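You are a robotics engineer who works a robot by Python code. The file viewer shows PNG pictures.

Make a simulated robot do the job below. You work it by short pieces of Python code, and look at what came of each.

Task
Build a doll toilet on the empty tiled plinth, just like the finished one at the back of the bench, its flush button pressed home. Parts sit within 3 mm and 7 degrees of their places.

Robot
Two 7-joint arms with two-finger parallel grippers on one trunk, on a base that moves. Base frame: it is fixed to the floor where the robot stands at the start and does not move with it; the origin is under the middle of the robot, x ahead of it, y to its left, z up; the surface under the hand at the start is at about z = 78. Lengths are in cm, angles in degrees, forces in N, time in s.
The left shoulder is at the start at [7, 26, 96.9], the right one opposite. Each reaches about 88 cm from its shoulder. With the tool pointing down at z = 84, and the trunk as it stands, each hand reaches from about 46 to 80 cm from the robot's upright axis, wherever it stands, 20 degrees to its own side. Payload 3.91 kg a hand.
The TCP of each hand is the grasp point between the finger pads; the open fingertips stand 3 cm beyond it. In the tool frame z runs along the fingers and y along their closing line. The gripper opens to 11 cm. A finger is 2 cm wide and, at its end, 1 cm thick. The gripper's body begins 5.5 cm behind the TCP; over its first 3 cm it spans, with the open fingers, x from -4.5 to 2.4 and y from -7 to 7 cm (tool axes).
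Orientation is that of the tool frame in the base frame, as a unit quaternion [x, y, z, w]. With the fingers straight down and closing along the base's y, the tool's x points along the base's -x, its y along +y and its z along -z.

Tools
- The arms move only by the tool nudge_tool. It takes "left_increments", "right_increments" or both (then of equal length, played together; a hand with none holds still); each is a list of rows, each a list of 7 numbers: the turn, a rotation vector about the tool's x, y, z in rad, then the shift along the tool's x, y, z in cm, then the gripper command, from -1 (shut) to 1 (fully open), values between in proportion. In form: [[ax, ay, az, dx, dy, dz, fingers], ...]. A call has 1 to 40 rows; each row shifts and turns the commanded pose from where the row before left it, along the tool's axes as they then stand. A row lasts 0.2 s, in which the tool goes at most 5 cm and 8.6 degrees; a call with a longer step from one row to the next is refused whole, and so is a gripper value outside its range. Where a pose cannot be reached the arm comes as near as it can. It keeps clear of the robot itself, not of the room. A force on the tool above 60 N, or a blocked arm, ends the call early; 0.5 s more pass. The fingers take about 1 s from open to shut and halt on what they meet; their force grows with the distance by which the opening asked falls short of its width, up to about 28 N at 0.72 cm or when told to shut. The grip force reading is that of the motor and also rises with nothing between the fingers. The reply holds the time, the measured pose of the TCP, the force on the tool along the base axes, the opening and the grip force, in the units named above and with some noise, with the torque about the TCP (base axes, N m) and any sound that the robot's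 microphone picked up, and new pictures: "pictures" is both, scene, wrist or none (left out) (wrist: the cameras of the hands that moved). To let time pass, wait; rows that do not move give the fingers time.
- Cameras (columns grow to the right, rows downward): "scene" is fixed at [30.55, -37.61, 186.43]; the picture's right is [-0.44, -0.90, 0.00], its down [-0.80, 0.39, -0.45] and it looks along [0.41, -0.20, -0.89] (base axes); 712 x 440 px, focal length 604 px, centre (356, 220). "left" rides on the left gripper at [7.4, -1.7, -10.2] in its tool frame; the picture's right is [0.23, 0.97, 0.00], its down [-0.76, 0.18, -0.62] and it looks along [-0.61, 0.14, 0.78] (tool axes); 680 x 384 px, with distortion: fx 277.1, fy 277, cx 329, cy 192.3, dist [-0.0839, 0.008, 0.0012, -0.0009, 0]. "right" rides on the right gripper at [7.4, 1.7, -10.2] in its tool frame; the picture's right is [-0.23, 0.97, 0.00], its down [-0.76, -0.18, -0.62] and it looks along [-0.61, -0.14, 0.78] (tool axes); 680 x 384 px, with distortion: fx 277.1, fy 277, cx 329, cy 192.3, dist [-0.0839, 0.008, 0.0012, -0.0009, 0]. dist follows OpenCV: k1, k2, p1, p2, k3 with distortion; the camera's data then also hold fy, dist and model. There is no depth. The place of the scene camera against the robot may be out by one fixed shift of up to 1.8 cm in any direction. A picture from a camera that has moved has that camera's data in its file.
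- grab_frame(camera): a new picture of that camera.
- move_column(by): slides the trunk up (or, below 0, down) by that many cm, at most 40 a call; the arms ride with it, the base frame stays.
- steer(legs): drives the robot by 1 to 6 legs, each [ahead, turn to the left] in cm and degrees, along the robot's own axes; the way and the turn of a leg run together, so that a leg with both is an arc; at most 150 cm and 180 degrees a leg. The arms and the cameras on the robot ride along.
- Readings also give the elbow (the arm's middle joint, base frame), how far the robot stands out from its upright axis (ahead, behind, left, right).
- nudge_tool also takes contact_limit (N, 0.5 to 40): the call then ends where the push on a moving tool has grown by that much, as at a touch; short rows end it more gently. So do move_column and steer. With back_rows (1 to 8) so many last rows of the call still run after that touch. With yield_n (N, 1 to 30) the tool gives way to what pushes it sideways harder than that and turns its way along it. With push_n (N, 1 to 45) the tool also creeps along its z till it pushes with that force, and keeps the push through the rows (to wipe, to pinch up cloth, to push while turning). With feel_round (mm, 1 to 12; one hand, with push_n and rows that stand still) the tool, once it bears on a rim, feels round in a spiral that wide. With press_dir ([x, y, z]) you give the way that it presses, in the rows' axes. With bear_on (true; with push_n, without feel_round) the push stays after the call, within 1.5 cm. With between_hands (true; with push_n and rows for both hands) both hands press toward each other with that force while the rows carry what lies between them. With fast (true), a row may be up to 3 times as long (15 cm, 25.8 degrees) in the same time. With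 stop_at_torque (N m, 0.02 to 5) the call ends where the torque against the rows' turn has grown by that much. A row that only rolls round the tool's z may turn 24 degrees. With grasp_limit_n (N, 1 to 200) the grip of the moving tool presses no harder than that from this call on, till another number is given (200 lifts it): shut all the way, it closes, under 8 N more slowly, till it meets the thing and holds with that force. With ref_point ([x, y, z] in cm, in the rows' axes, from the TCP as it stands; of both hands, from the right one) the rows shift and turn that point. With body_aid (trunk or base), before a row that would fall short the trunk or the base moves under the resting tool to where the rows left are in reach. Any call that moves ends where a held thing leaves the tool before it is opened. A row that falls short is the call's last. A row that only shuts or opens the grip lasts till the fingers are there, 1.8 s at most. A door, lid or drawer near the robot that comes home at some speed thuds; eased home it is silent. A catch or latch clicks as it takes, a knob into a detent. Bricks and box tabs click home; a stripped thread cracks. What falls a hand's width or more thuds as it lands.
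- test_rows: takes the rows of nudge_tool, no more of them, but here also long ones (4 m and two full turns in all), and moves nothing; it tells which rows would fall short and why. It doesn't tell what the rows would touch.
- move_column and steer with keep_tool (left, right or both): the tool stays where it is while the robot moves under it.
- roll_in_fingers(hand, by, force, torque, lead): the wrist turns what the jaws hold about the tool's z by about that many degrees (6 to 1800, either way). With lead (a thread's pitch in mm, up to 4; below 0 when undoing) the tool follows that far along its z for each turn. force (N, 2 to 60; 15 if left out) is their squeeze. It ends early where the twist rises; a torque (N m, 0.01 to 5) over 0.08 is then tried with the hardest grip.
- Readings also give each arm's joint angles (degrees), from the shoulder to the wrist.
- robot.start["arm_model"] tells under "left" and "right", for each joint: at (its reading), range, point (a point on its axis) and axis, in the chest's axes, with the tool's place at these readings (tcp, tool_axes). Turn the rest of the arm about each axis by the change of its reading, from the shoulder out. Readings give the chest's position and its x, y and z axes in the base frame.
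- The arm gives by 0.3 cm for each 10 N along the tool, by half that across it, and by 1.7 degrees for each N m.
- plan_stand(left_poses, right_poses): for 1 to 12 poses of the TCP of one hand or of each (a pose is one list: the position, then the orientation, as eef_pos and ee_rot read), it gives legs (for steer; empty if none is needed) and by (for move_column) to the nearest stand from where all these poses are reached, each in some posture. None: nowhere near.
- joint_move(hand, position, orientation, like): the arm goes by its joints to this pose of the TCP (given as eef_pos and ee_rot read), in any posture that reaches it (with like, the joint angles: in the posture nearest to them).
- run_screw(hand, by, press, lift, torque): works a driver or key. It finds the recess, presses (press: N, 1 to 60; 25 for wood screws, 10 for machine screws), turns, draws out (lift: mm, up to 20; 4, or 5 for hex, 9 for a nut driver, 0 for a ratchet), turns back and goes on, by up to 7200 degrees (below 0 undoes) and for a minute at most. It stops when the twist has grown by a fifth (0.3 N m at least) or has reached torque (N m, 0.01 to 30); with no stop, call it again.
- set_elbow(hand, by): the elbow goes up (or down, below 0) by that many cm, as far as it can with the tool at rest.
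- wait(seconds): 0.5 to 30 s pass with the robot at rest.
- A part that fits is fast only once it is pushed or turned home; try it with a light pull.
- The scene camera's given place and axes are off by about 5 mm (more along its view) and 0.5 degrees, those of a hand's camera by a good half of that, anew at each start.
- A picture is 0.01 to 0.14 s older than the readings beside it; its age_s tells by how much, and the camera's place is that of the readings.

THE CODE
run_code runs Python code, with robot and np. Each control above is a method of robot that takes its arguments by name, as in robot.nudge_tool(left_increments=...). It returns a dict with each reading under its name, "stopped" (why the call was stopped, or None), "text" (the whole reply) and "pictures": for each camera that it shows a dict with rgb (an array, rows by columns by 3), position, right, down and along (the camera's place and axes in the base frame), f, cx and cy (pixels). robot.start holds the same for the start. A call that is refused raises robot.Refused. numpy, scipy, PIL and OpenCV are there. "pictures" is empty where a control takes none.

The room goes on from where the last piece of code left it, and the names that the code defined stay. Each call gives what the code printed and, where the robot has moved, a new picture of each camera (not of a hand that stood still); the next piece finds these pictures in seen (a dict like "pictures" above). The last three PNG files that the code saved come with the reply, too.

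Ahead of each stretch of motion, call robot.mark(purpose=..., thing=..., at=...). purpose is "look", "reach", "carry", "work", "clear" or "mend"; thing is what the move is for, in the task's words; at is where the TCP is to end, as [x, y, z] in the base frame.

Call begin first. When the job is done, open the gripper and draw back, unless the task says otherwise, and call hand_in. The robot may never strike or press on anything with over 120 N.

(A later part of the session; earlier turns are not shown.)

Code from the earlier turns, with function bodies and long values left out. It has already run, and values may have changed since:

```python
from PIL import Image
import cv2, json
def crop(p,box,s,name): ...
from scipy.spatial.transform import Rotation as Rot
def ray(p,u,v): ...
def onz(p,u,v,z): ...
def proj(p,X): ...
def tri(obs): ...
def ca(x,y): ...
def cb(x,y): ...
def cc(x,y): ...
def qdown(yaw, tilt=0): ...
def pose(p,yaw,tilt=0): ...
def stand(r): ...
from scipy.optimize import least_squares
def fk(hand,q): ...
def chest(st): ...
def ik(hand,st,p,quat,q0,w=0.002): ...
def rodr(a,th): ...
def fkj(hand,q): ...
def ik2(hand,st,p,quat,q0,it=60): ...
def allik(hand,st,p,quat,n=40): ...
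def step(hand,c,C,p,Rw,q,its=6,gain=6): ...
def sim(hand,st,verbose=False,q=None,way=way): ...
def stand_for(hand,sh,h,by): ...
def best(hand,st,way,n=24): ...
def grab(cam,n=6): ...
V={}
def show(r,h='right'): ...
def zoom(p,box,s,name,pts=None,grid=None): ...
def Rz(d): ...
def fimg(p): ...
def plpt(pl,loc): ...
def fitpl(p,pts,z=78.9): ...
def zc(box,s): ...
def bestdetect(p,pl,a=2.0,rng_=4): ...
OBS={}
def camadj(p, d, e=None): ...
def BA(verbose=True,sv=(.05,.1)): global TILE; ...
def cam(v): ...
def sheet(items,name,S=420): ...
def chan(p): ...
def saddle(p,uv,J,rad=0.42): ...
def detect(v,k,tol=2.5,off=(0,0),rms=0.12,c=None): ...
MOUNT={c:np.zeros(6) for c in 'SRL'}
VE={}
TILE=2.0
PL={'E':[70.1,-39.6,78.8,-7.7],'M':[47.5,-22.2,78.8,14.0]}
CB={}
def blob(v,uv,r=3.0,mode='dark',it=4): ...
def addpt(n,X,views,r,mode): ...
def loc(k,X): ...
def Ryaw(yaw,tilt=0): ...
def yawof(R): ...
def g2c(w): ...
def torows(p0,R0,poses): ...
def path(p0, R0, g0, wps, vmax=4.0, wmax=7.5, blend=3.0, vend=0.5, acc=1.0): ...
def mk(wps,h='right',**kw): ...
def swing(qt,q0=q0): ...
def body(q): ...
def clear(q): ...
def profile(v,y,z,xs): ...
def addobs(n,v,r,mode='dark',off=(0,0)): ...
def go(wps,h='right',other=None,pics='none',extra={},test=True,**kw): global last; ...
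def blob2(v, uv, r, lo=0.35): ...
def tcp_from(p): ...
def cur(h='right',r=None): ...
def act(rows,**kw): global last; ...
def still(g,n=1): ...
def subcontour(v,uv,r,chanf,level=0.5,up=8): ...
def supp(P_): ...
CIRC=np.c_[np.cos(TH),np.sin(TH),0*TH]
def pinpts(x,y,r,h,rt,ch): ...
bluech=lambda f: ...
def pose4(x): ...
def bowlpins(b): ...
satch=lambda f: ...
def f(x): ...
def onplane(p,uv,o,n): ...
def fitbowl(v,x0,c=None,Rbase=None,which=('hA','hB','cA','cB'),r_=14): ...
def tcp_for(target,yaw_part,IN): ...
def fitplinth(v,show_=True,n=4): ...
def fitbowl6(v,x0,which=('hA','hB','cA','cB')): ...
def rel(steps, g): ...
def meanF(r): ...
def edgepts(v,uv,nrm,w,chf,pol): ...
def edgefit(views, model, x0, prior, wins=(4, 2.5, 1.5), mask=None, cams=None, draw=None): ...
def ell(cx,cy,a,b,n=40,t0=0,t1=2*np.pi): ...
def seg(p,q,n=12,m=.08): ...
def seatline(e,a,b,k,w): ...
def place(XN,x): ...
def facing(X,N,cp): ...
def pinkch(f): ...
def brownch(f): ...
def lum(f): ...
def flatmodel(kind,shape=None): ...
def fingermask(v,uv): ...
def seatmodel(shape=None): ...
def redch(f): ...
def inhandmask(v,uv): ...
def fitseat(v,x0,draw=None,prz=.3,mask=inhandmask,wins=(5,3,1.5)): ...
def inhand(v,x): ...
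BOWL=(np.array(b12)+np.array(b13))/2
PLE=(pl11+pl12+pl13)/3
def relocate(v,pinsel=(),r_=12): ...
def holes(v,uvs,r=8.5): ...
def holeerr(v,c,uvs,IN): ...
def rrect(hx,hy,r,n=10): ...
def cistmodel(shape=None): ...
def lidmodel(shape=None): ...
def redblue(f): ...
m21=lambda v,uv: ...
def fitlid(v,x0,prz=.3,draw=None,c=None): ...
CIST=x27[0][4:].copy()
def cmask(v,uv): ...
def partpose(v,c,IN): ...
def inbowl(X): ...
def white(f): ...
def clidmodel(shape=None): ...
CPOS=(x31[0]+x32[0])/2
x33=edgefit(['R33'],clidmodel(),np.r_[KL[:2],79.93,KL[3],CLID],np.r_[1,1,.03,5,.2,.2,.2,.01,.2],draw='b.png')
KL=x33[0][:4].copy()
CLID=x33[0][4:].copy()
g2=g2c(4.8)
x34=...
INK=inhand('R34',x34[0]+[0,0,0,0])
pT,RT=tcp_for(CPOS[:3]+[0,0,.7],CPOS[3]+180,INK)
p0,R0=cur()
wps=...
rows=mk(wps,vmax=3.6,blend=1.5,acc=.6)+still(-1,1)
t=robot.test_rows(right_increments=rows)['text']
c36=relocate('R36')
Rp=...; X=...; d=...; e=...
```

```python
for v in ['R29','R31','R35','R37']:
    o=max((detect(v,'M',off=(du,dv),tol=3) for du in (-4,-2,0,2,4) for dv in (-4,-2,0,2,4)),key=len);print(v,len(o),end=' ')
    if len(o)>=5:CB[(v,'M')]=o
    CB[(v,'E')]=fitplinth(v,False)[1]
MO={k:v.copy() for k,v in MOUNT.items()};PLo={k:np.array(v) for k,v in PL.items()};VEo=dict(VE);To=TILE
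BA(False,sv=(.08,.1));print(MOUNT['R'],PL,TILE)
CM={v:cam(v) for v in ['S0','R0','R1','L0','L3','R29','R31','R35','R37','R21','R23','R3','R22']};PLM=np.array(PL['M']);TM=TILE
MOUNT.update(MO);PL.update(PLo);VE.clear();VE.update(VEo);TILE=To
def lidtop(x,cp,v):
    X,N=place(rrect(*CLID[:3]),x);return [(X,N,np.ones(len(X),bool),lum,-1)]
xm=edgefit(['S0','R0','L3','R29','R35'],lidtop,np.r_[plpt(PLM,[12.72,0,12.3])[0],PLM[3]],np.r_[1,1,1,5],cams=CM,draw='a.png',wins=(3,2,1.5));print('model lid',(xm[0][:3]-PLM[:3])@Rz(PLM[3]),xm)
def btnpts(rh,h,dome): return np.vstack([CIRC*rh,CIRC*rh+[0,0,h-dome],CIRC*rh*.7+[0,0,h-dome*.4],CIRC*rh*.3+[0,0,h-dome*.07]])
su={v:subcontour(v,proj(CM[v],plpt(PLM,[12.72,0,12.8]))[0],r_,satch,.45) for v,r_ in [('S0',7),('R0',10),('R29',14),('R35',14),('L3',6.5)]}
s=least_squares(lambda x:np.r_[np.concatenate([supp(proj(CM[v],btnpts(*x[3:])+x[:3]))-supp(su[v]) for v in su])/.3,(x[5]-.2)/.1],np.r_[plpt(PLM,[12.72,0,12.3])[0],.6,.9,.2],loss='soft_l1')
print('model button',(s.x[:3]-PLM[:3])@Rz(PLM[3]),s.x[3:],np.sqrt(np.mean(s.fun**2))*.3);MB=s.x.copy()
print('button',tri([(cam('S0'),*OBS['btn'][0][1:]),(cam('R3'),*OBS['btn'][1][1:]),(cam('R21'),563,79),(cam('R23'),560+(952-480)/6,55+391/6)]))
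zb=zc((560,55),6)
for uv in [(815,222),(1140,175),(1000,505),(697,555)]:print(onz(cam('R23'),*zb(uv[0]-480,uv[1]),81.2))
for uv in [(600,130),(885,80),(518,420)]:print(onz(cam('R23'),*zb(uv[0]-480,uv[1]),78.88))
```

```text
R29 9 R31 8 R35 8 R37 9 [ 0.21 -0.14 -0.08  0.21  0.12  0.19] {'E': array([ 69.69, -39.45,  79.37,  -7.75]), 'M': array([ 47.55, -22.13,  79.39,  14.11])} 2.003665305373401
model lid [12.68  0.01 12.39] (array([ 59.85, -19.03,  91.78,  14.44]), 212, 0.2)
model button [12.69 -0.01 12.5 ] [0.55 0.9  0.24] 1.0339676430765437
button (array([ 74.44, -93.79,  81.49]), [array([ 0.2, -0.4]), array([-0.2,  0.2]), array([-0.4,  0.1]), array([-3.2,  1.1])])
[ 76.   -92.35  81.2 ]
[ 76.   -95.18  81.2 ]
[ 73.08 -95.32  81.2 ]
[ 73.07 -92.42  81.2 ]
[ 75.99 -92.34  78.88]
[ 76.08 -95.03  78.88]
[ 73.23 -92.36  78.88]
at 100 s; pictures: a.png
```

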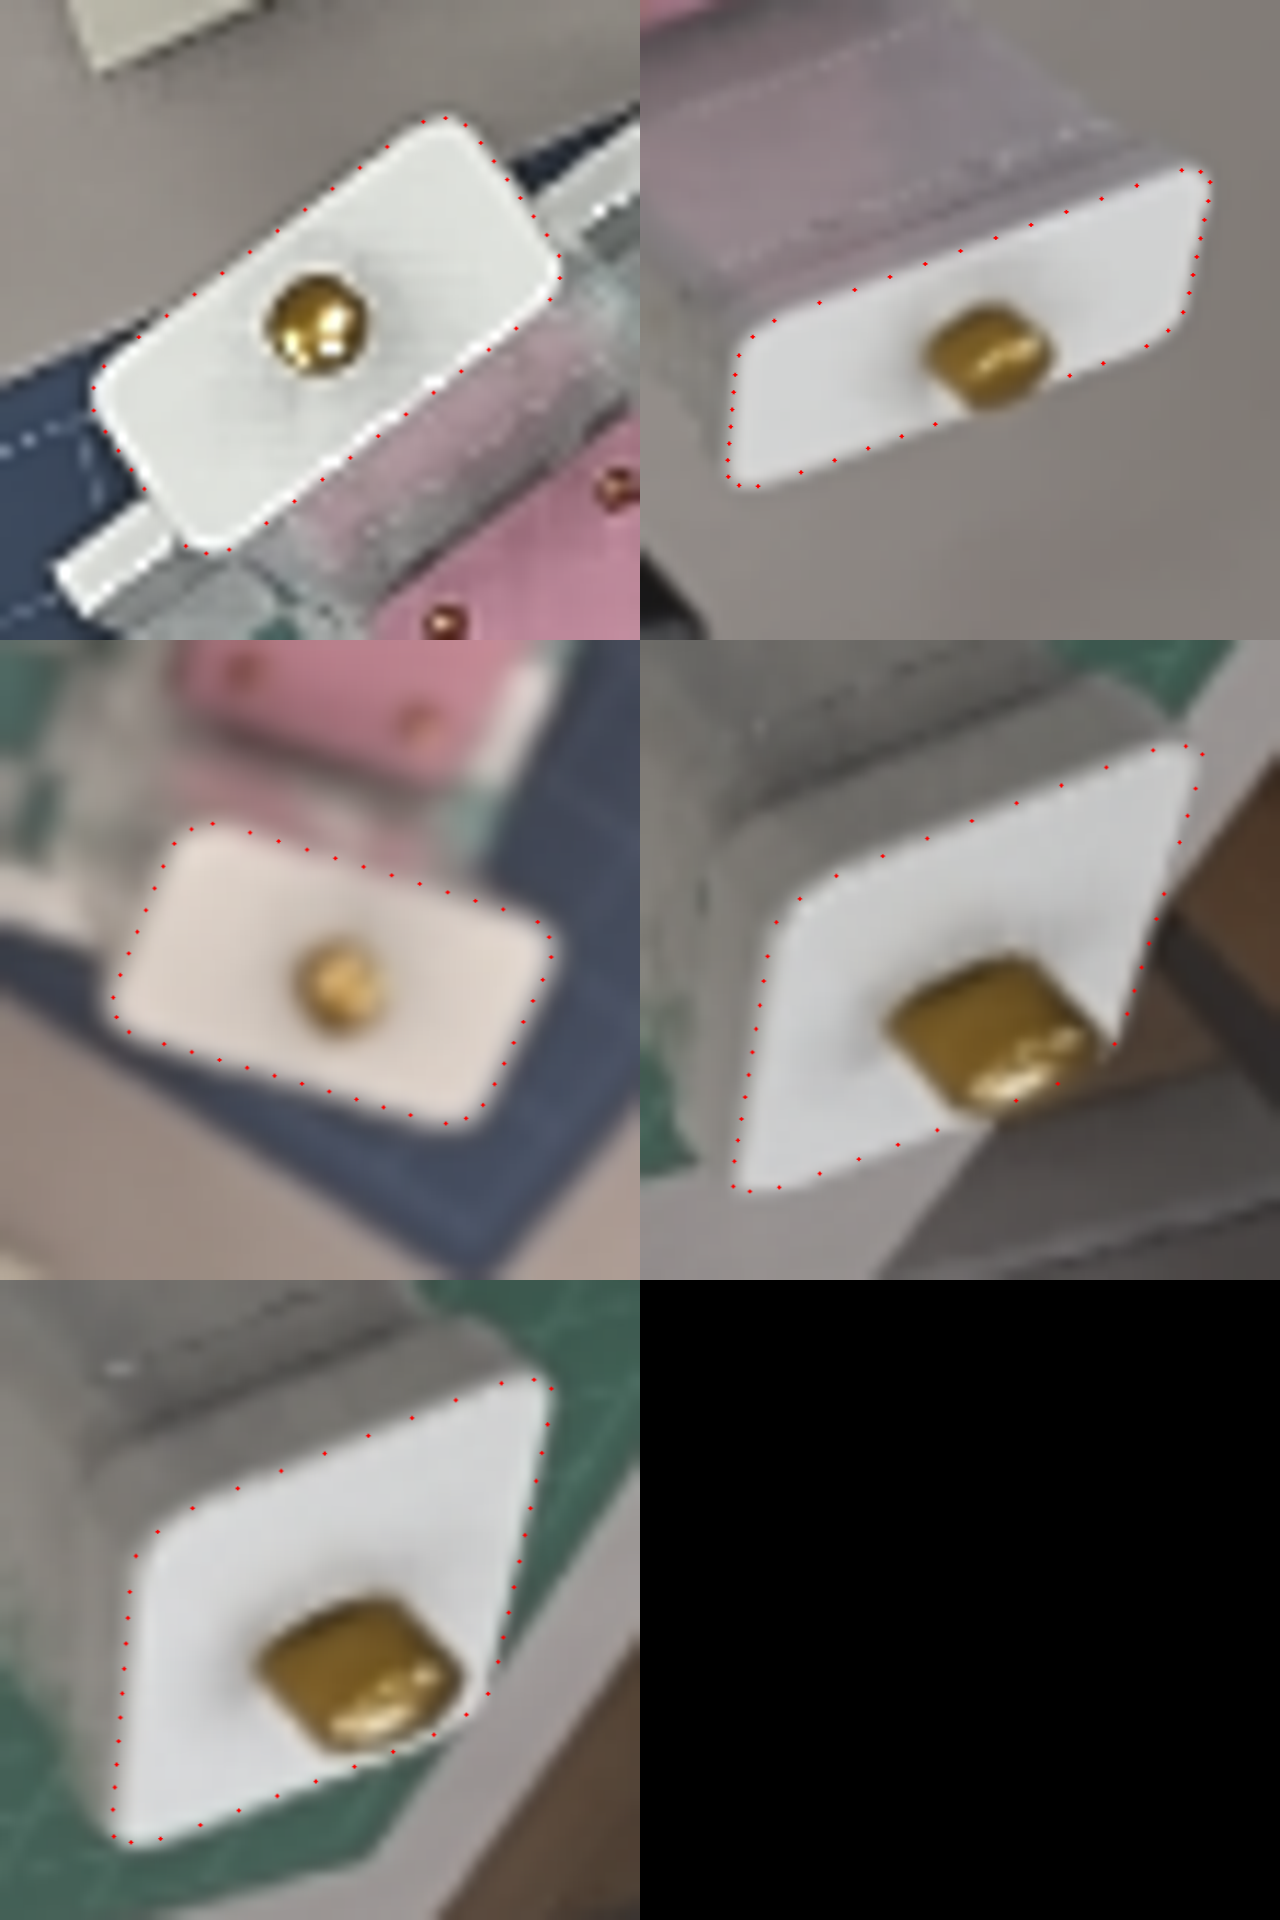

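```python
robot.mark(purpose='clear',thing='cistern lid',at=[82.3,-41.1,97])
g=g2c(4.6)
r=act(still(g))
V['R38']=grab('right',5);c38=relocate('R38')
x38=edgefit(['R38'],clidmodel(CLID),np.r_[X,CPOS[3]],np.r_[1,1,.1,5],cams={'R38':c38},draw='b.png');print('lid',inbowl(x38[0][:3])-inbowl(CPOS[:3]),x38)
p0,R0=cur();g2=g2c(3.0)
robot.mark(purpose='reach',thing='flush button',at=[74.5,-93.85,84.3])
rows=mk([(p0+[0,0,2.6],R0,g),(p0+[-1,-7,2.6],Ryaw(82),g),([74.5,-90,90.5],Ryaw(82),g2),([74.5,-93.85,88.5],Ryaw(82),g2),([74.5,-93.85,86.3],Ryaw(82),g2)],vmax=4,blend=1.3)+still(g2)
t=robot.test_rows(right_increments=rows)['text'];print(t)
if 'short' not in t:
    r=act(rows);V['R39']=grab('right',5);zoom(V['R39'],(260,80,400,200),8,'a.png',grid=10)
```

```text
rows 1 TCP [ 82.32 -41.1   93.99] yaw 82.15 z-axis [0.14 0.25]
stopped: None | t 100.8
   eef_pos [82.12, -41.21, 93.95]
   ee_rot [-0.657, 0.754, 0.0, 0.0]
   contact_force [-0.5, 0.3, 0.4]
   moment [0.02, 0.0, 0.02]
   grip_width 4.64
   finger_force 0.1
   joint angles [107.0, 13.7, -117.8, 77.5, -70.1, 21.1, 87.4]
   elbow [69.63, -61.31, 126.54]
   ["right joints allow a turn about the tool's z of: [90.0, -270.0]", 'robot x, y, heading: [19.22, -42.44, 16.1]']
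relocate R38 7 [-0.07  0.04 -0.03 -0.02 -0.   -0.05] rms 0.07 []
lid [-0.04  0.04  0.78] (array([ 82.33, -41.18,  91.8 ,  -8.85]), 48, 0.3)
every row is in reach
rows 19 TCP [ 74.42 -93.89  86.41] yaw 82.36 z-axis [-0.57  0.02]
stopped: None | t 104.8
   eef_pos [74.4, -93.95, 86.38]
   ee_rot [-0.658, 0.753, 0.002, -0.004]
   contact_force [-0.5, 0.4, -0.6]
   moment [-0.01, 0.01, 0.02]
   grip_width 3.08
   finger_force 0.0
   joint angles [117.8, 79.3, -133.8, 86.4, -74.5, 6.1, 29.7]
   elbow [52.17, -97.84, 119.13]
   ["right joints allow a turn about the tool's z of: [140.0, -200.0]", 'robot x, y, heading: [19.21, -42.44, 16.1]']
at 105 s; pictures: scene, right, b.png, a.png
```

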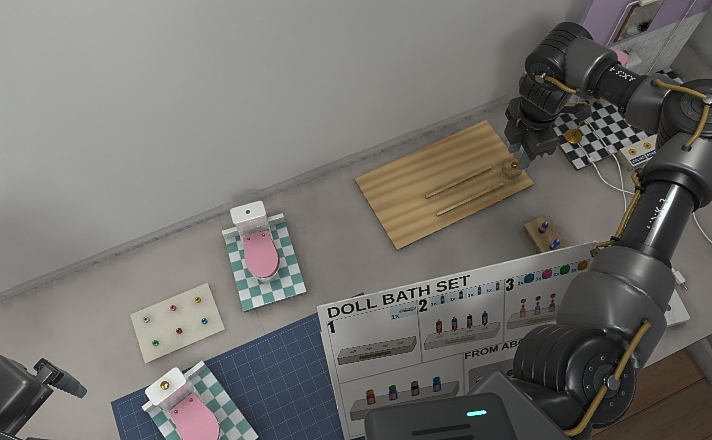

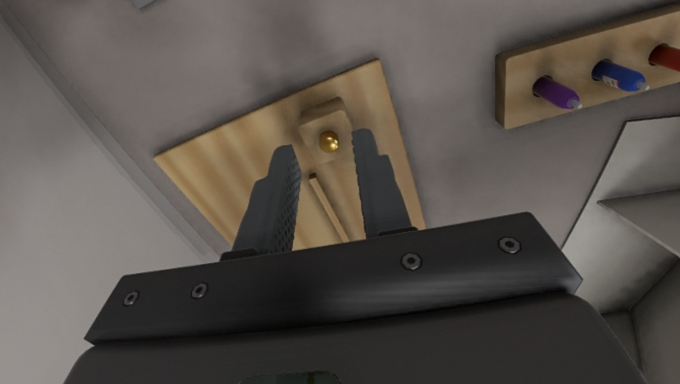

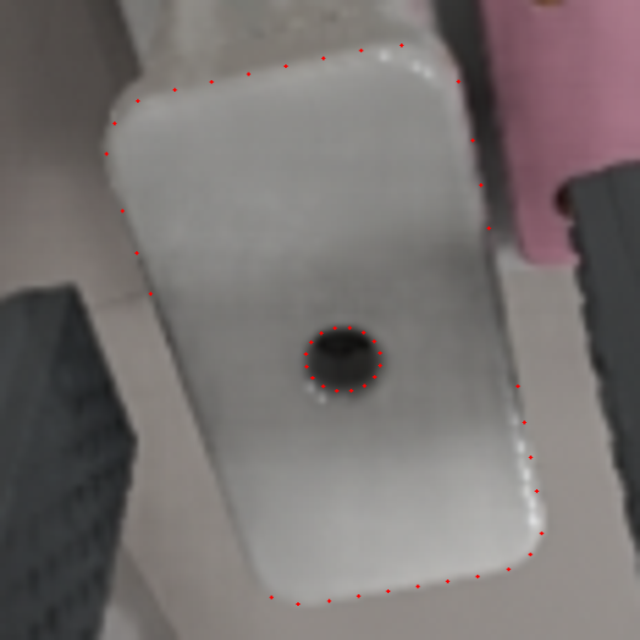

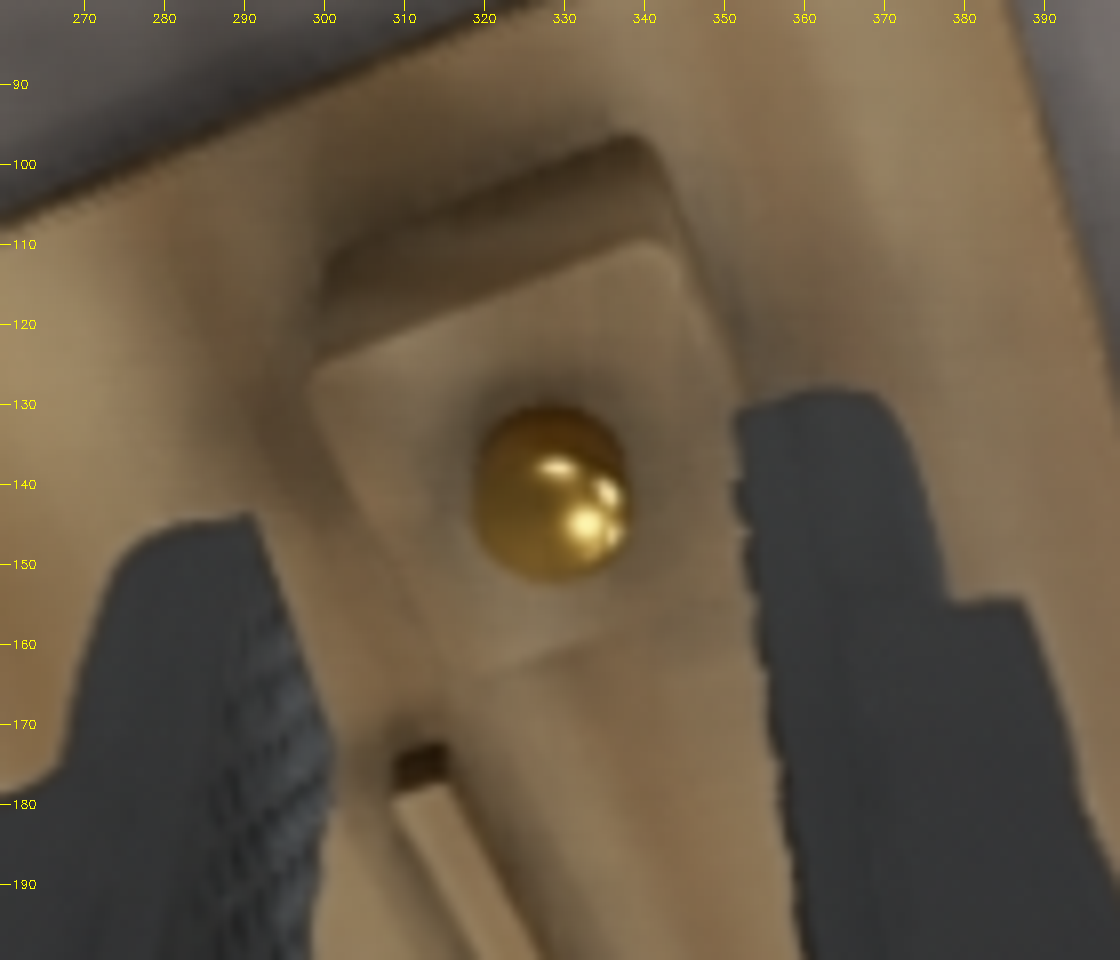

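```python
def hull2d(P_):
    return P_[cv2.convexHull(P_.astype(np.float32),returnPoints=False)[:,0]]
def btnfit(views,x0,prior,cams={},draw=None,wins=(3.5,2,1.5),mask=None,chf=bluech):
    x=np.array(x0,float);x00=x.copy();cs={v:cams.get(v) or cam(v) for v in views}
    D32=np.array([[np.cos(a),np.sin(a)] for a in np.linspace(0,2*np.pi,32,endpoint=False)])
    for w in wins:
        Dm={}
        for v in views:
            U=proj(cs[v],btnpts(*x[3:])+x[:3]);sp=U[(U@D32.T).argmax(0)];m,ok=edgepts(v,sp,D32,w,chf,1)
            if mask:ok&=mask(v,sp)
            Dm[v]=((m*D32).sum(1)[ok],ok,m)
        s=least_squares(lambda x:np.concatenate([((proj(cs[v],btnpts(*x[3:])+x[:3])@D32.T).max(0)[Dm[v][1]]-Dm[v][0])/.3 for v in views]+[(x-x00)/prior]),x,loss='cauchy',f_scale=1.5);x=s.x
    if draw:
        ims=[]
        for v in views:
            U=proj(cs[v],btnpts(*x[3:])+x[:3]);m=U.mean(0).astype(int);ims.append(zoom(V[v],(m[0]-25,m[1]-25,m[0]+25,m[1]+25),9,None,hull2d(U)))
        Image.fromarray(np.hstack(ims)).save(draw)
    return x,round(float(np.median(np.abs(s.fun))*.3*1.48),2)
xb=btnfit(['R39','R21','R23'],[74.47,-93.82,81.15,.58,.9,.24],np.r_[1,1,1,.2,.3,.15],draw='a.png');print(xb)
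xb2=btnfit(['R39','R22','S0','R3'],xb[0],np.r_[1,1,1,.02,.05,.05]);print(xb2)
xb3=btnfit(['R39'],xb[0],np.r_[1,1,.01,.02,.05,.05]);pt,Rt=tcp_from(V['R39']);print(xb3,'tcp',pt)
```

```text
(array([ 74.55, -93.71,  81.32,   0.64,   0.98,   0.56]), 0.41)
(array([ 74.51, -93.87,  81.16,   0.6 ,   1.02,   0.49]), 0.68)
(array([ 74.23, -93.69,  81.32,   0.61,   1.04,   0.51]), 0.19) tcp [ 74.42 -93.89  86.41]
at 105 s; pictures: a.png
```

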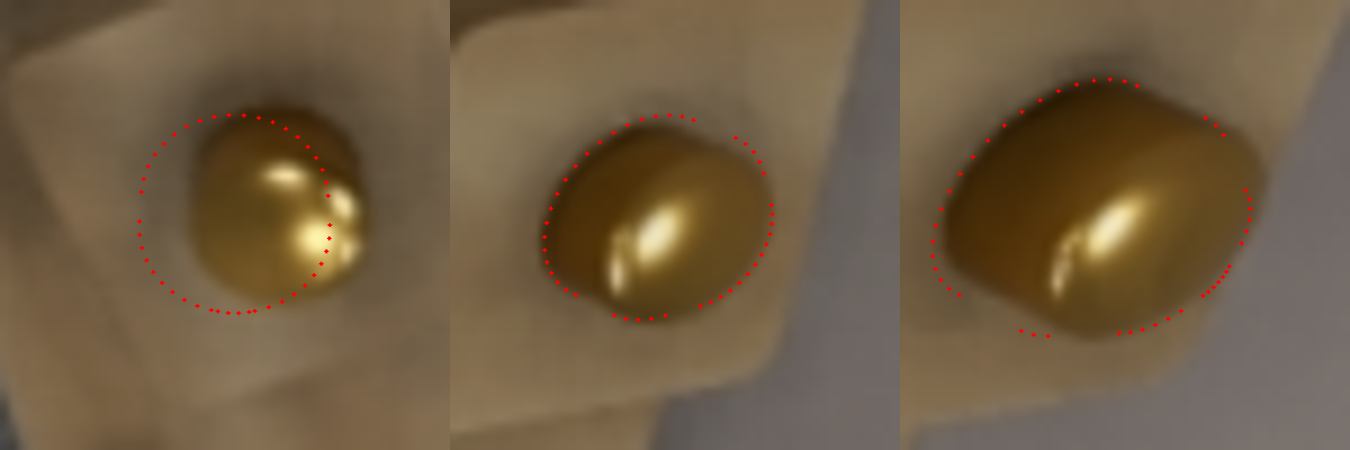

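```python
d=np.array([-.16,.22,0]);g=g2c(2.1)
steps=[(d*.7+[0,0,-.5],0,[0,-.2,0]),(d+[0,0,-1.0],0,[0,-.3,0]),(d+[0,0,-1.45],0,[0,-.3,0]),(d+[0,0,-1.8],0,[0,-.3,0])]+[(d+[0,0,-z_],0,[0,-.3,0]) for z_ in np.arange(1.93,2.8,.13)]
r=act(rel(steps,g),contact_limit=3)
V['R40']=grab('right',5);pt,Rt=tcp_from(V['R40'])
BS=np.array([.6,.95,.3])
x40=btnfit(['R40'],np.r_[pt[0],pt[1],pt[2]-3,BS],np.r_[1,1,.01,.05,.1,.15],draw='a.png',wins=(6,3,1.5));print(x40,'in tool',Rt.inv().apply(x40[0][:3]-pt))
zoom(V['R40'],(270,100,390,200),8,'b.png',grid=10)
```

```text
rows 11 TCP [ 74.43 -93.73  84.34] yaw 82.34 z-axis [-0.13 -0.16]
stopped: stopped in row 9 (right hand): the force on the tool changed by as much as was asked; the commanded pose now lies on the row's line, as far along as the tool got | t 107.2
   eef_pos [74.27, -93.76, 84.24]
   ee_rot [-0.658, 0.753, -0.001, -0.002]
   contact_force [0.4, -0.1, 1.4]
   moment [0.02, 0.04, -0.01]
   grip_width 2.06
   finger_force 0.1
   joint angles [109.1, 79.8, -128.0, 86.4, -71.2, 4.2, 30.0]
   elbow [52.41, -98.04, 118.13]
   ["right joints allow a turn about the tool's z of: [140.0, -200.0]", 'robot x, y, heading: [19.22, -42.44, 16.1]', "stopped in row 9 (right hand): the force on the tool changed by as much as was asked; the commanded pose now lies on the row's line, as far along as the tool got"]
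(array([ 74.43, -93.7 ,  81.34,   0.58,   0.97,   0.25]), 0.14) in tool [-0.04 -0.01  3.  ]
at 107 s; pictures: scene, right, a.png, b.png
```

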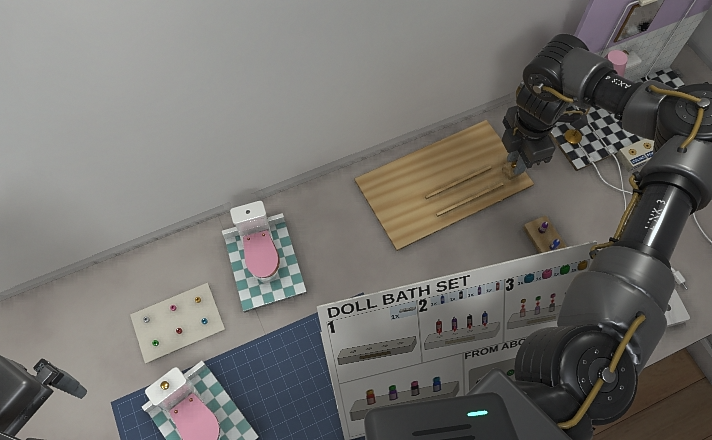

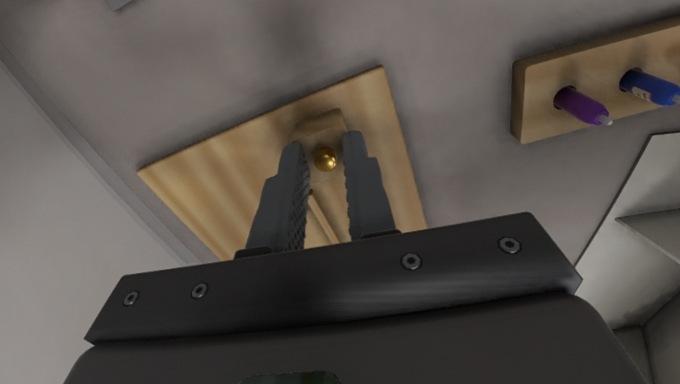

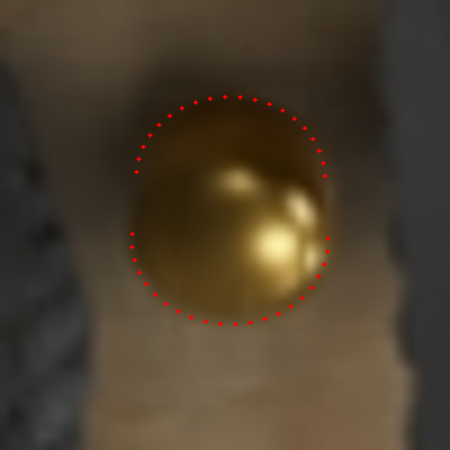

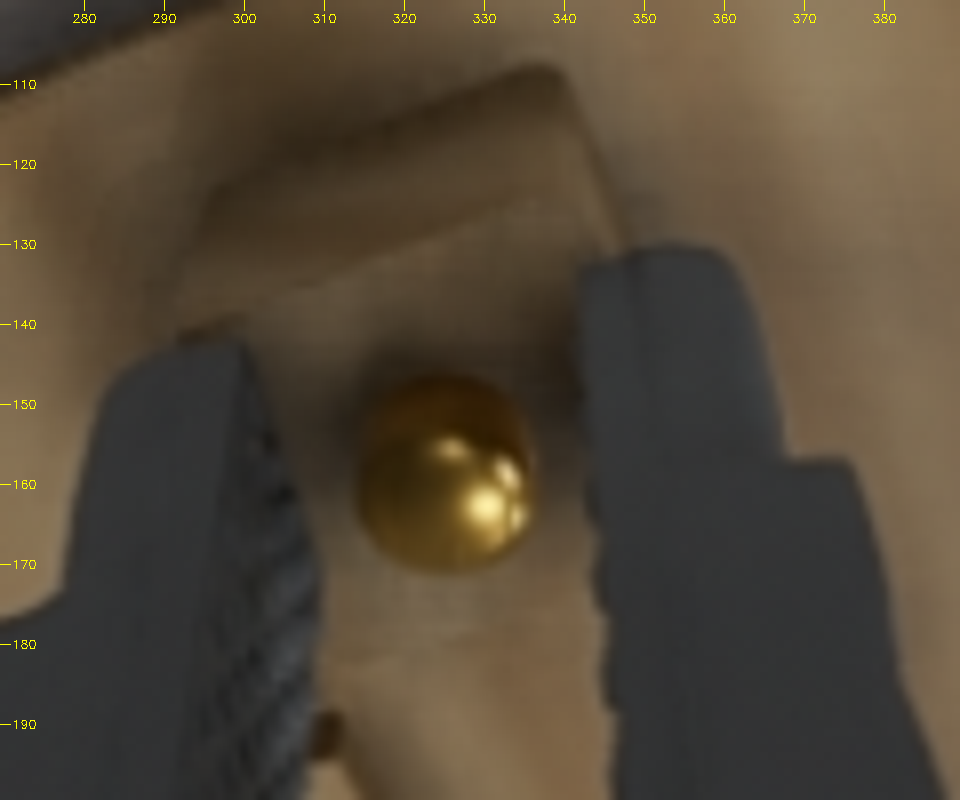

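```python
BS=x40[0][3:].copy()
r=act([[0,0,0,0,0,-.17,g2c(2.1)]]+still(-1)+still(-1))
V['R41']=grab('right',5);pt,Rt=tcp_from(V['R41'])
bm=lambda v,uv:(uv[:,0]>317)&(uv[:,0]<332)
x41=btnfit(['R41'],np.r_[pt[0],pt[1],pt[2]-3.15,BS],np.r_[.1,.1,.1,.01,.01,.01],wins=(4,2,1.5),mask=bm);print(x41,'in tool',Rt.inv().apply(x41[0][:3]-pt))
robot.mark(purpose='carry',thing='flush button',at=[82.33,-41.15,95])
r=act([[0,0,0,0,0,-.5,-1]]*6,contact_limit=8)
V['R42']=grab('right',5)
Image.fromarray(np.hstack([zoom(V[v],(285,100,370,190),8,None,grid=10) for v in ['R41','R42']])).save('a.png')
```

```text
rows 3 TCP [ 74.32 -93.79  84.4 ] yaw 82.31 z-axis [-0.14 -0.18]
stopped: None | t 108.1
   eef_pos [74.19, -93.72, 84.32]
   ee_rot [-0.658, 0.753, -0.001, -0.003]
   contact_force [-0.7, -0.5, -0.1]
   moment [-0.02, 0.02, -0.03]
   grip_width 1.05
   finger_force 28.4
   joint angles [109.3, 79.8, -127.9, 86.4, -71.6, 4.2, 30.0]
   elbow [52.33, -97.91, 118.24]
   ["right joints allow a turn about the tool's z of: [140.0, -200.0]", 'robot x, y, heading: [19.22, -42.44, 16.1]']
(array([ 74.22, -93.72,  81.33,   0.59,   0.97,   0.25]), 0.33) in tool [-0.07  0.1   3.07]
rows 6 TCP [ 74.39 -93.67  87.43] yaw 82.33 z-axis [ 0.06 -0.09]
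stopped: None | t 109.8
   eef_pos [74.27, -93.76, 87.33]
   ee_rot [-0.658, 0.753, -0.002, -0.002]
   contact_force [-0.3, -0.3, -0.5]
   moment [-0.01, 0.01, 0.02]
   grip_width 1.05
   finger_force 27.6
   joint angles [113.3, 80.9, -125.2, 87.2, -78.1, 3.9, 29.5]
   elbow [51.58, -98.59, 118.67]
   ["right joints allow a turn about the tool's z of: [140.0, -200.0]", 'robot x, y, heading: [19.21, -42.44, 16.1]']
at 110 s; pictures: scene, right, a.png
```

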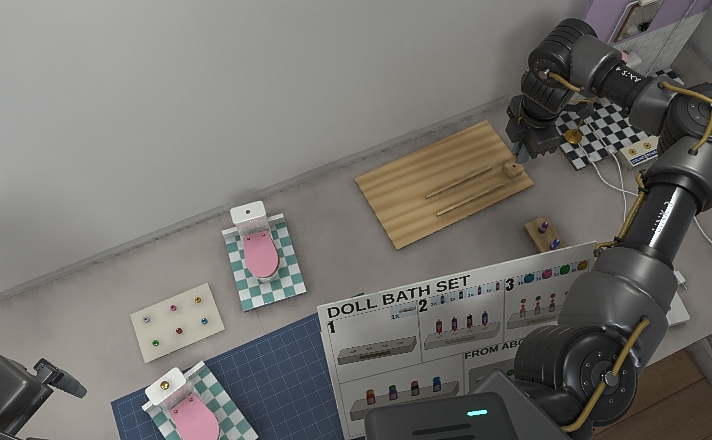

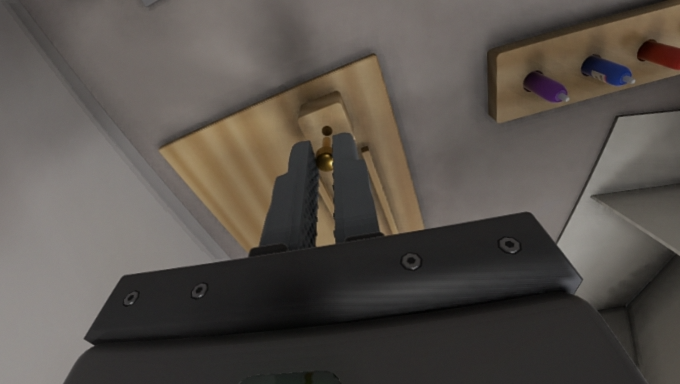

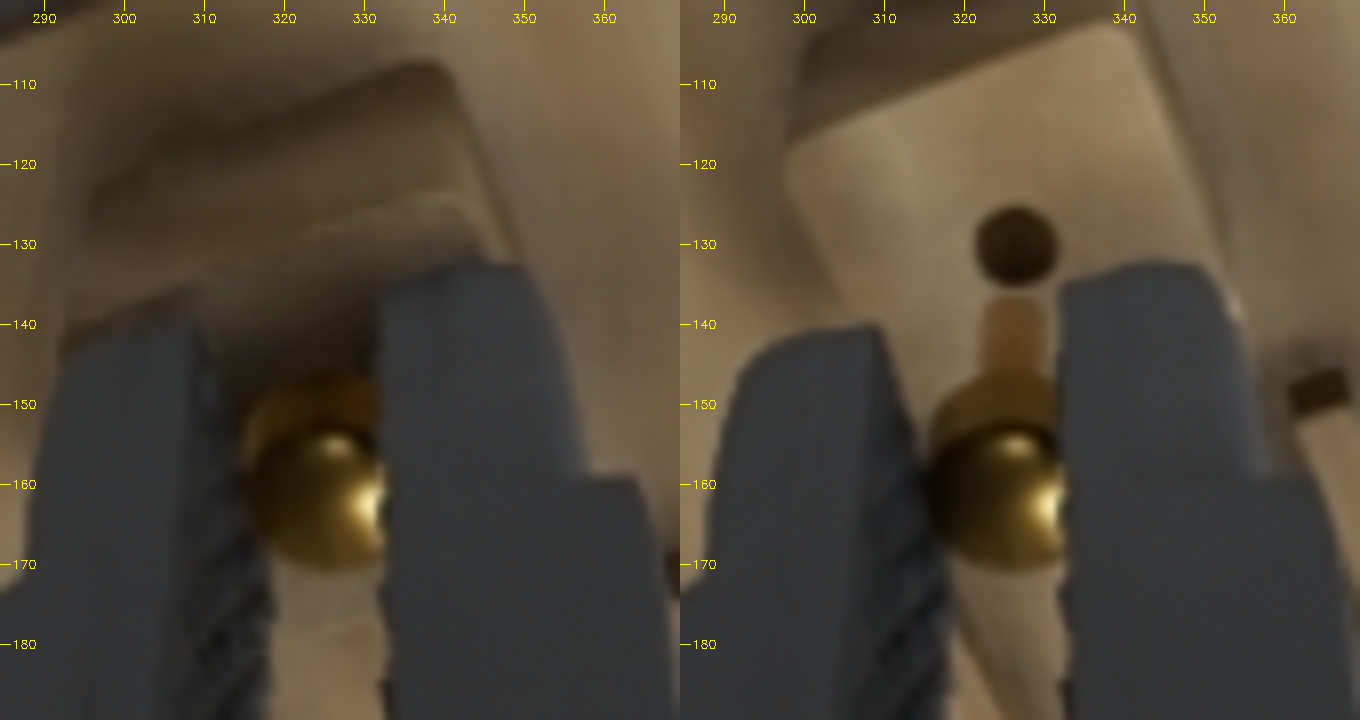

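```python
pt,Rt=tcp_from(V['R42']);c=cam('R42')
hb=blob('R42',(326.5,130.3),8,'red');print('holder hole in tool',Rt.inv().apply(onz(c,*hb,pt[2]-3-3.07)-pt))
for L in (1.4,1.6,1.8,2.0,2.2):
    U=proj(c,pt+Rt.apply(CIRC*.22+[-.05,.03,3.07+L]));print(L,U[U[:,1].argmin()],U[:,0].min().round(1),U[:,0].max().round(1))
g_=fimg(V['R42'])[:,:,2];print(g_[133:142,326].round(),g_[141,319:334].round(),sep='\n')
HOLE=x38[0][:3].copy();print(HOLE)
p0,R0=cur();RT=Ryaw(82.2);pT=HOLE-RT.apply([-.05,.03,3.07])
robot.mark(purpose='carry',thing='flush button',at=[float(x) for x in pT])
wps=[(p0+[0,2,3],R0,-1),([81,-50,99.3],RT,-1),(pT+[0,0,4.2],RT,-1),(pT+[0,0,2.6],RT,-1)]
rows=mk(wps,vmax=3.6,blend=1.3,acc=.6)+still(-1,1);t=robot.test_rows(right_increments=rows)['text'];print(t)
if 'short' not in t:
    r=act(rows);V['R43']=grab('right',5);c43=relocate('R43');zoom(V['R43'],(270,70,390,190),9,'a.png',grid=10,pts=proj(c43,HOLE))
```

```text
holder hole in tool [-0.02  0.06  6.07]
1.4 [325.62 139.48] 322.2 329.6
1.6 [325.64 137.91] 322.3 329.6
1.8 [325.66 136.37] 322.3 329.6
2.0 [325.68 134.86] 322.4 329.6
2.2 [325.69 133.38] 322.4 329.5
[ 5.  1. 18. 62. 43. 35. 33. 32. 30.]
[83. 86. 83. 68. 50. 40. 32. 30. 31. 34. 41. 55. 76. 63. 52.]
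[ 82.33 -41.18  91.8 ]
every row is in reach
rows 22 TCP [ 82.59 -41.45  97.3 ] yaw 82.25 z-axis [-0.15  0.15]
stopped: None | t 114.4
   eef_pos [82.33, -41.29, 97.43]
   ee_rot [-0.658, 0.753, 0.002, -0.002]
   contact_force [-0.4, 0.0, 0.5]
   moment [0.04, -0.02, 0.02]
   grip_width 1.05
   finger_force 27.3
   joint angles [111.2, 13.1, -119.6, 77.0, -70.6, 25.8, 86.7]
   elbow [68.98, -60.92, 129.16]
   ["right joints allow a turn about the tool's z of: [90.0, -270.0]", 'robot x, y, heading: [19.22, -42.44, 16.1]']
relocate R43 6 [ 0.05  0.19  0.01 -0.06  0.03  0.03] rms 0.06 []
at 114 s; pictures: scene, right, a.png
```

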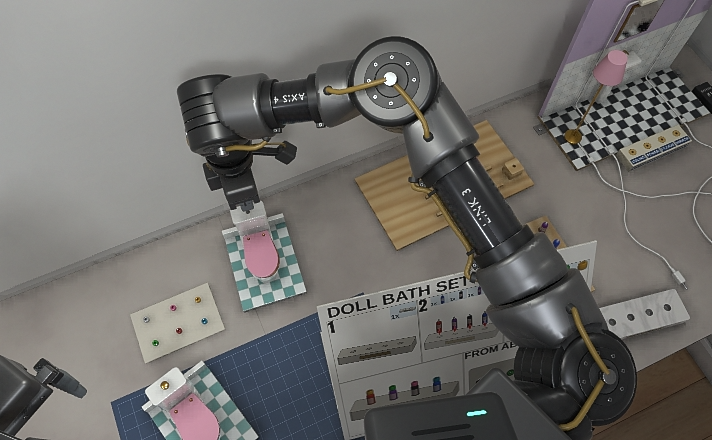

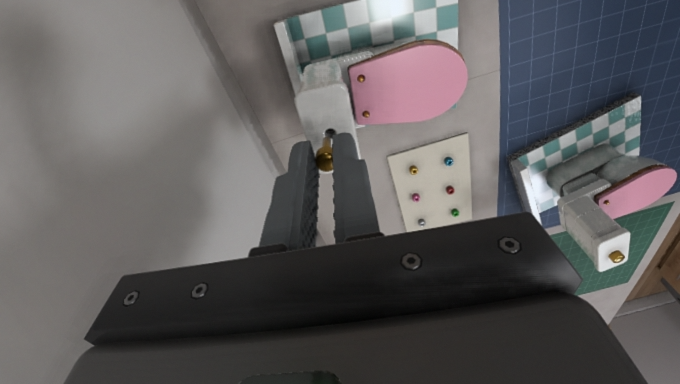

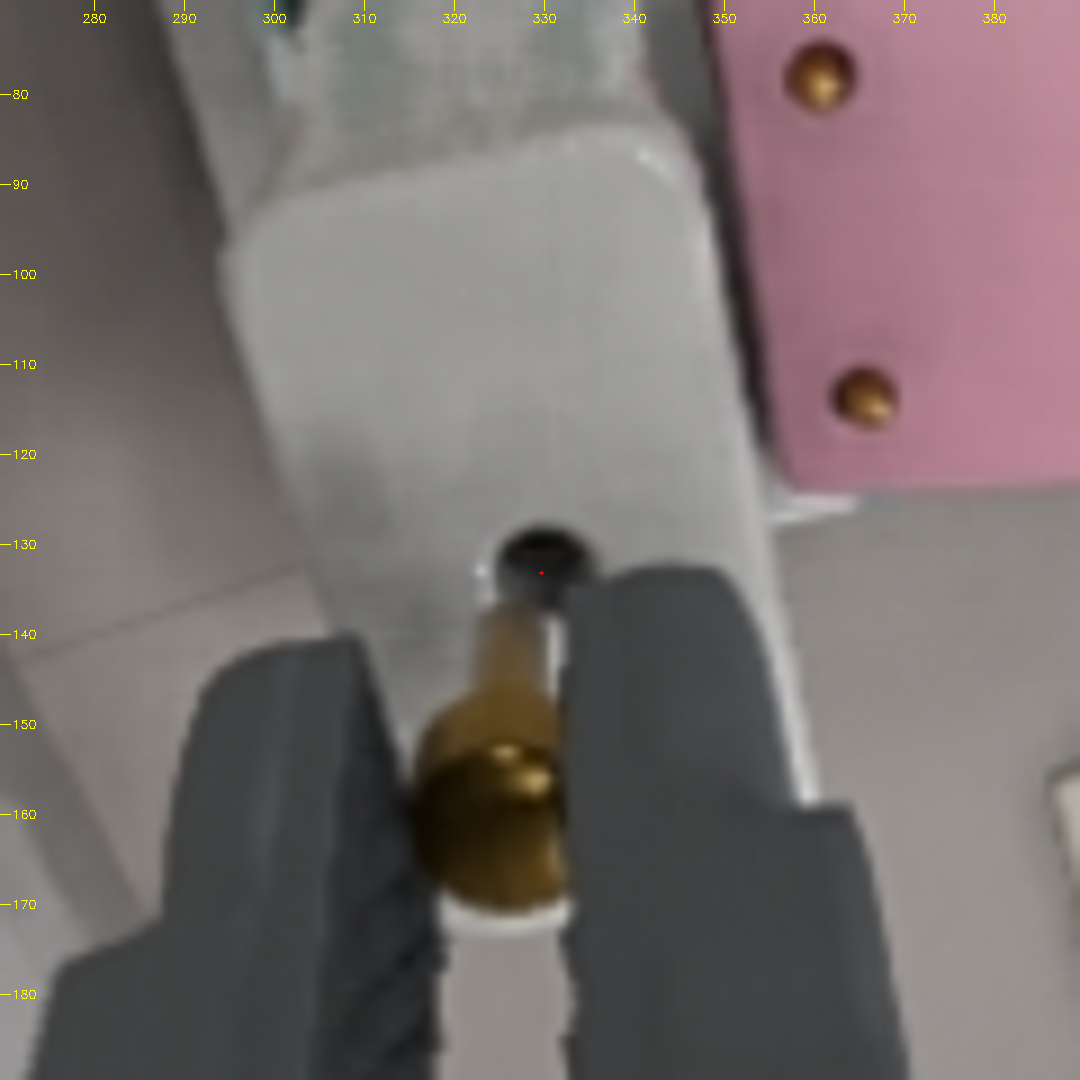

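```python
INT=(np.array([-.04,.045,3.07+1.9]),Rot.identity())
def tiperr(v,c):
    X,_=partpose(v,c,INT);Hh=onz(c,*(proj(c,HOLE)[0]+[.3,-.1]),HOLE[2]);e=X-Hh;print('tip - hole',e);return e
e=tiperr('R43',c43)
d=-e*[.9,.9,0];dz=e[2]-.2
r=act(rel([(d*.7+[0,0,-dz*.5],0),(d+[0,0,-dz],0)],-1)+still(-1),contact_limit=3)
V['R44']=grab('right',5);c44=relocate('R44');e=tiperr('R44',c44)
zoom(V['R44'],(300,110,360,180),14,'a.png',grid=10,pts=np.vstack([proj(c44,HOLE+ell(0,0,.36,.36,12)[0]),proj(c44,HOLE)]))
```

```text
tip - hole [ 0.24 -0.04  0.65]
rows 3 TCP [ 82.24 -41.44  97.02] yaw 82.27 z-axis [-0.16  0.24]
stopped: None | t 115.2
   eef_pos [82.18, -41.41, 97.19]
   ee_rot [-0.658, 0.753, 0.002, -0.002]
   contact_force [-0.8, 0.7, -0.5]
   moment [0.02, -0.01, -0.03]
   grip_width 1.05
   finger_force 28.5
   joint angles [110.9, 13.4, -119.3, 77.9, -70.4, 25.1, 87.4]
   elbow [69.23, -61.41, 128.92]
   ["right joints allow a turn about the tool's z of: [90.0, -270.0]", 'robot x, y, heading: [19.22, -42.44, 16.1]']
relocate R44 6 [-0.05  0.14  0.09 -0.07 -0.02  0.01] rms 0.12 []
tip - hole [-0.   -0.05  0.28]
at 115 s; pictures: scene, right, a.png
```

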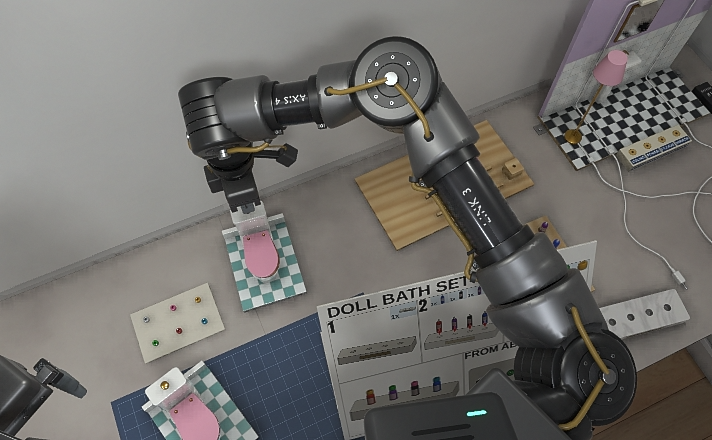

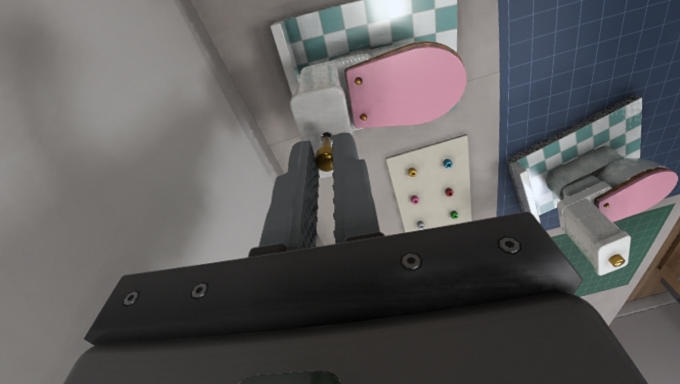

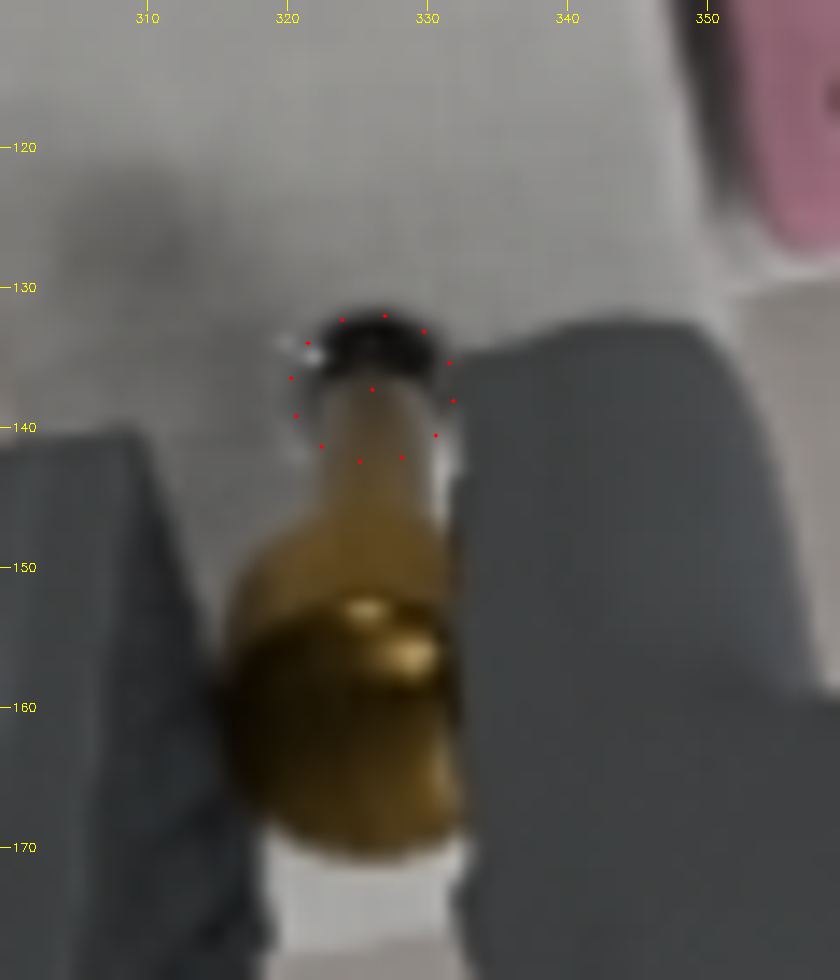

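```python
d=np.array([.02,.01,0])
r=act(rel([(d+[0,0,-z_],0) for z_ in np.arange(.2,2.7,.18)],-1),contact_limit=4)
V['R45']=grab('right',5);c45=relocate('R45');e=tiperr('R45',c45);print('head underside above lid',e[2]+1.9)
zoom(V['R45'],(280,100,380,190),10,'a.png',grid=10)
```

```text
rows 14 TCP [ 82.23 -41.2   95.47] yaw 82.24 z-axis [-0.23  0.23]
stopped: stopped in row 11 (right hand): the force on the tool changed by as much as was asked; the commanded pose now lies on the row's line, as far along as the tool got | t 117.9
   eef_pos [82.17, -41.38, 95.48]
   ee_rot [-0.658, 0.753, 0.002, -0.002]
   contact_force [1.0, 0.1, -1.8]
   moment [-0.01, 0.02, 0.0]
   grip_width 1.05
   finger_force 28.4
   joint angles [109.1, 13.4, -119.3, 77.6, -69.6, 23.6, 87.5]
   elbow [69.36, -61.04, 127.65]
   ["right joints allow a turn about the tool's z of: [90.0, -270.0]", 'robot x, y, heading: [19.22, -42.44, 16.1]', "stopped in row 11 (right hand): the force on the tool changed by as much as was asked; the commanded pose now lies on the row's line, as far along as the tool got"]
relocate R45 6 [-0.17 -0.    0.04 -0.01 -0.04 -0.05] rms 0.04 []
tip - hole [ 0.05  0.   -1.33]
head underside above lid 0.5673053293693413
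at 118 s; pictures: scene, right, a.png
```

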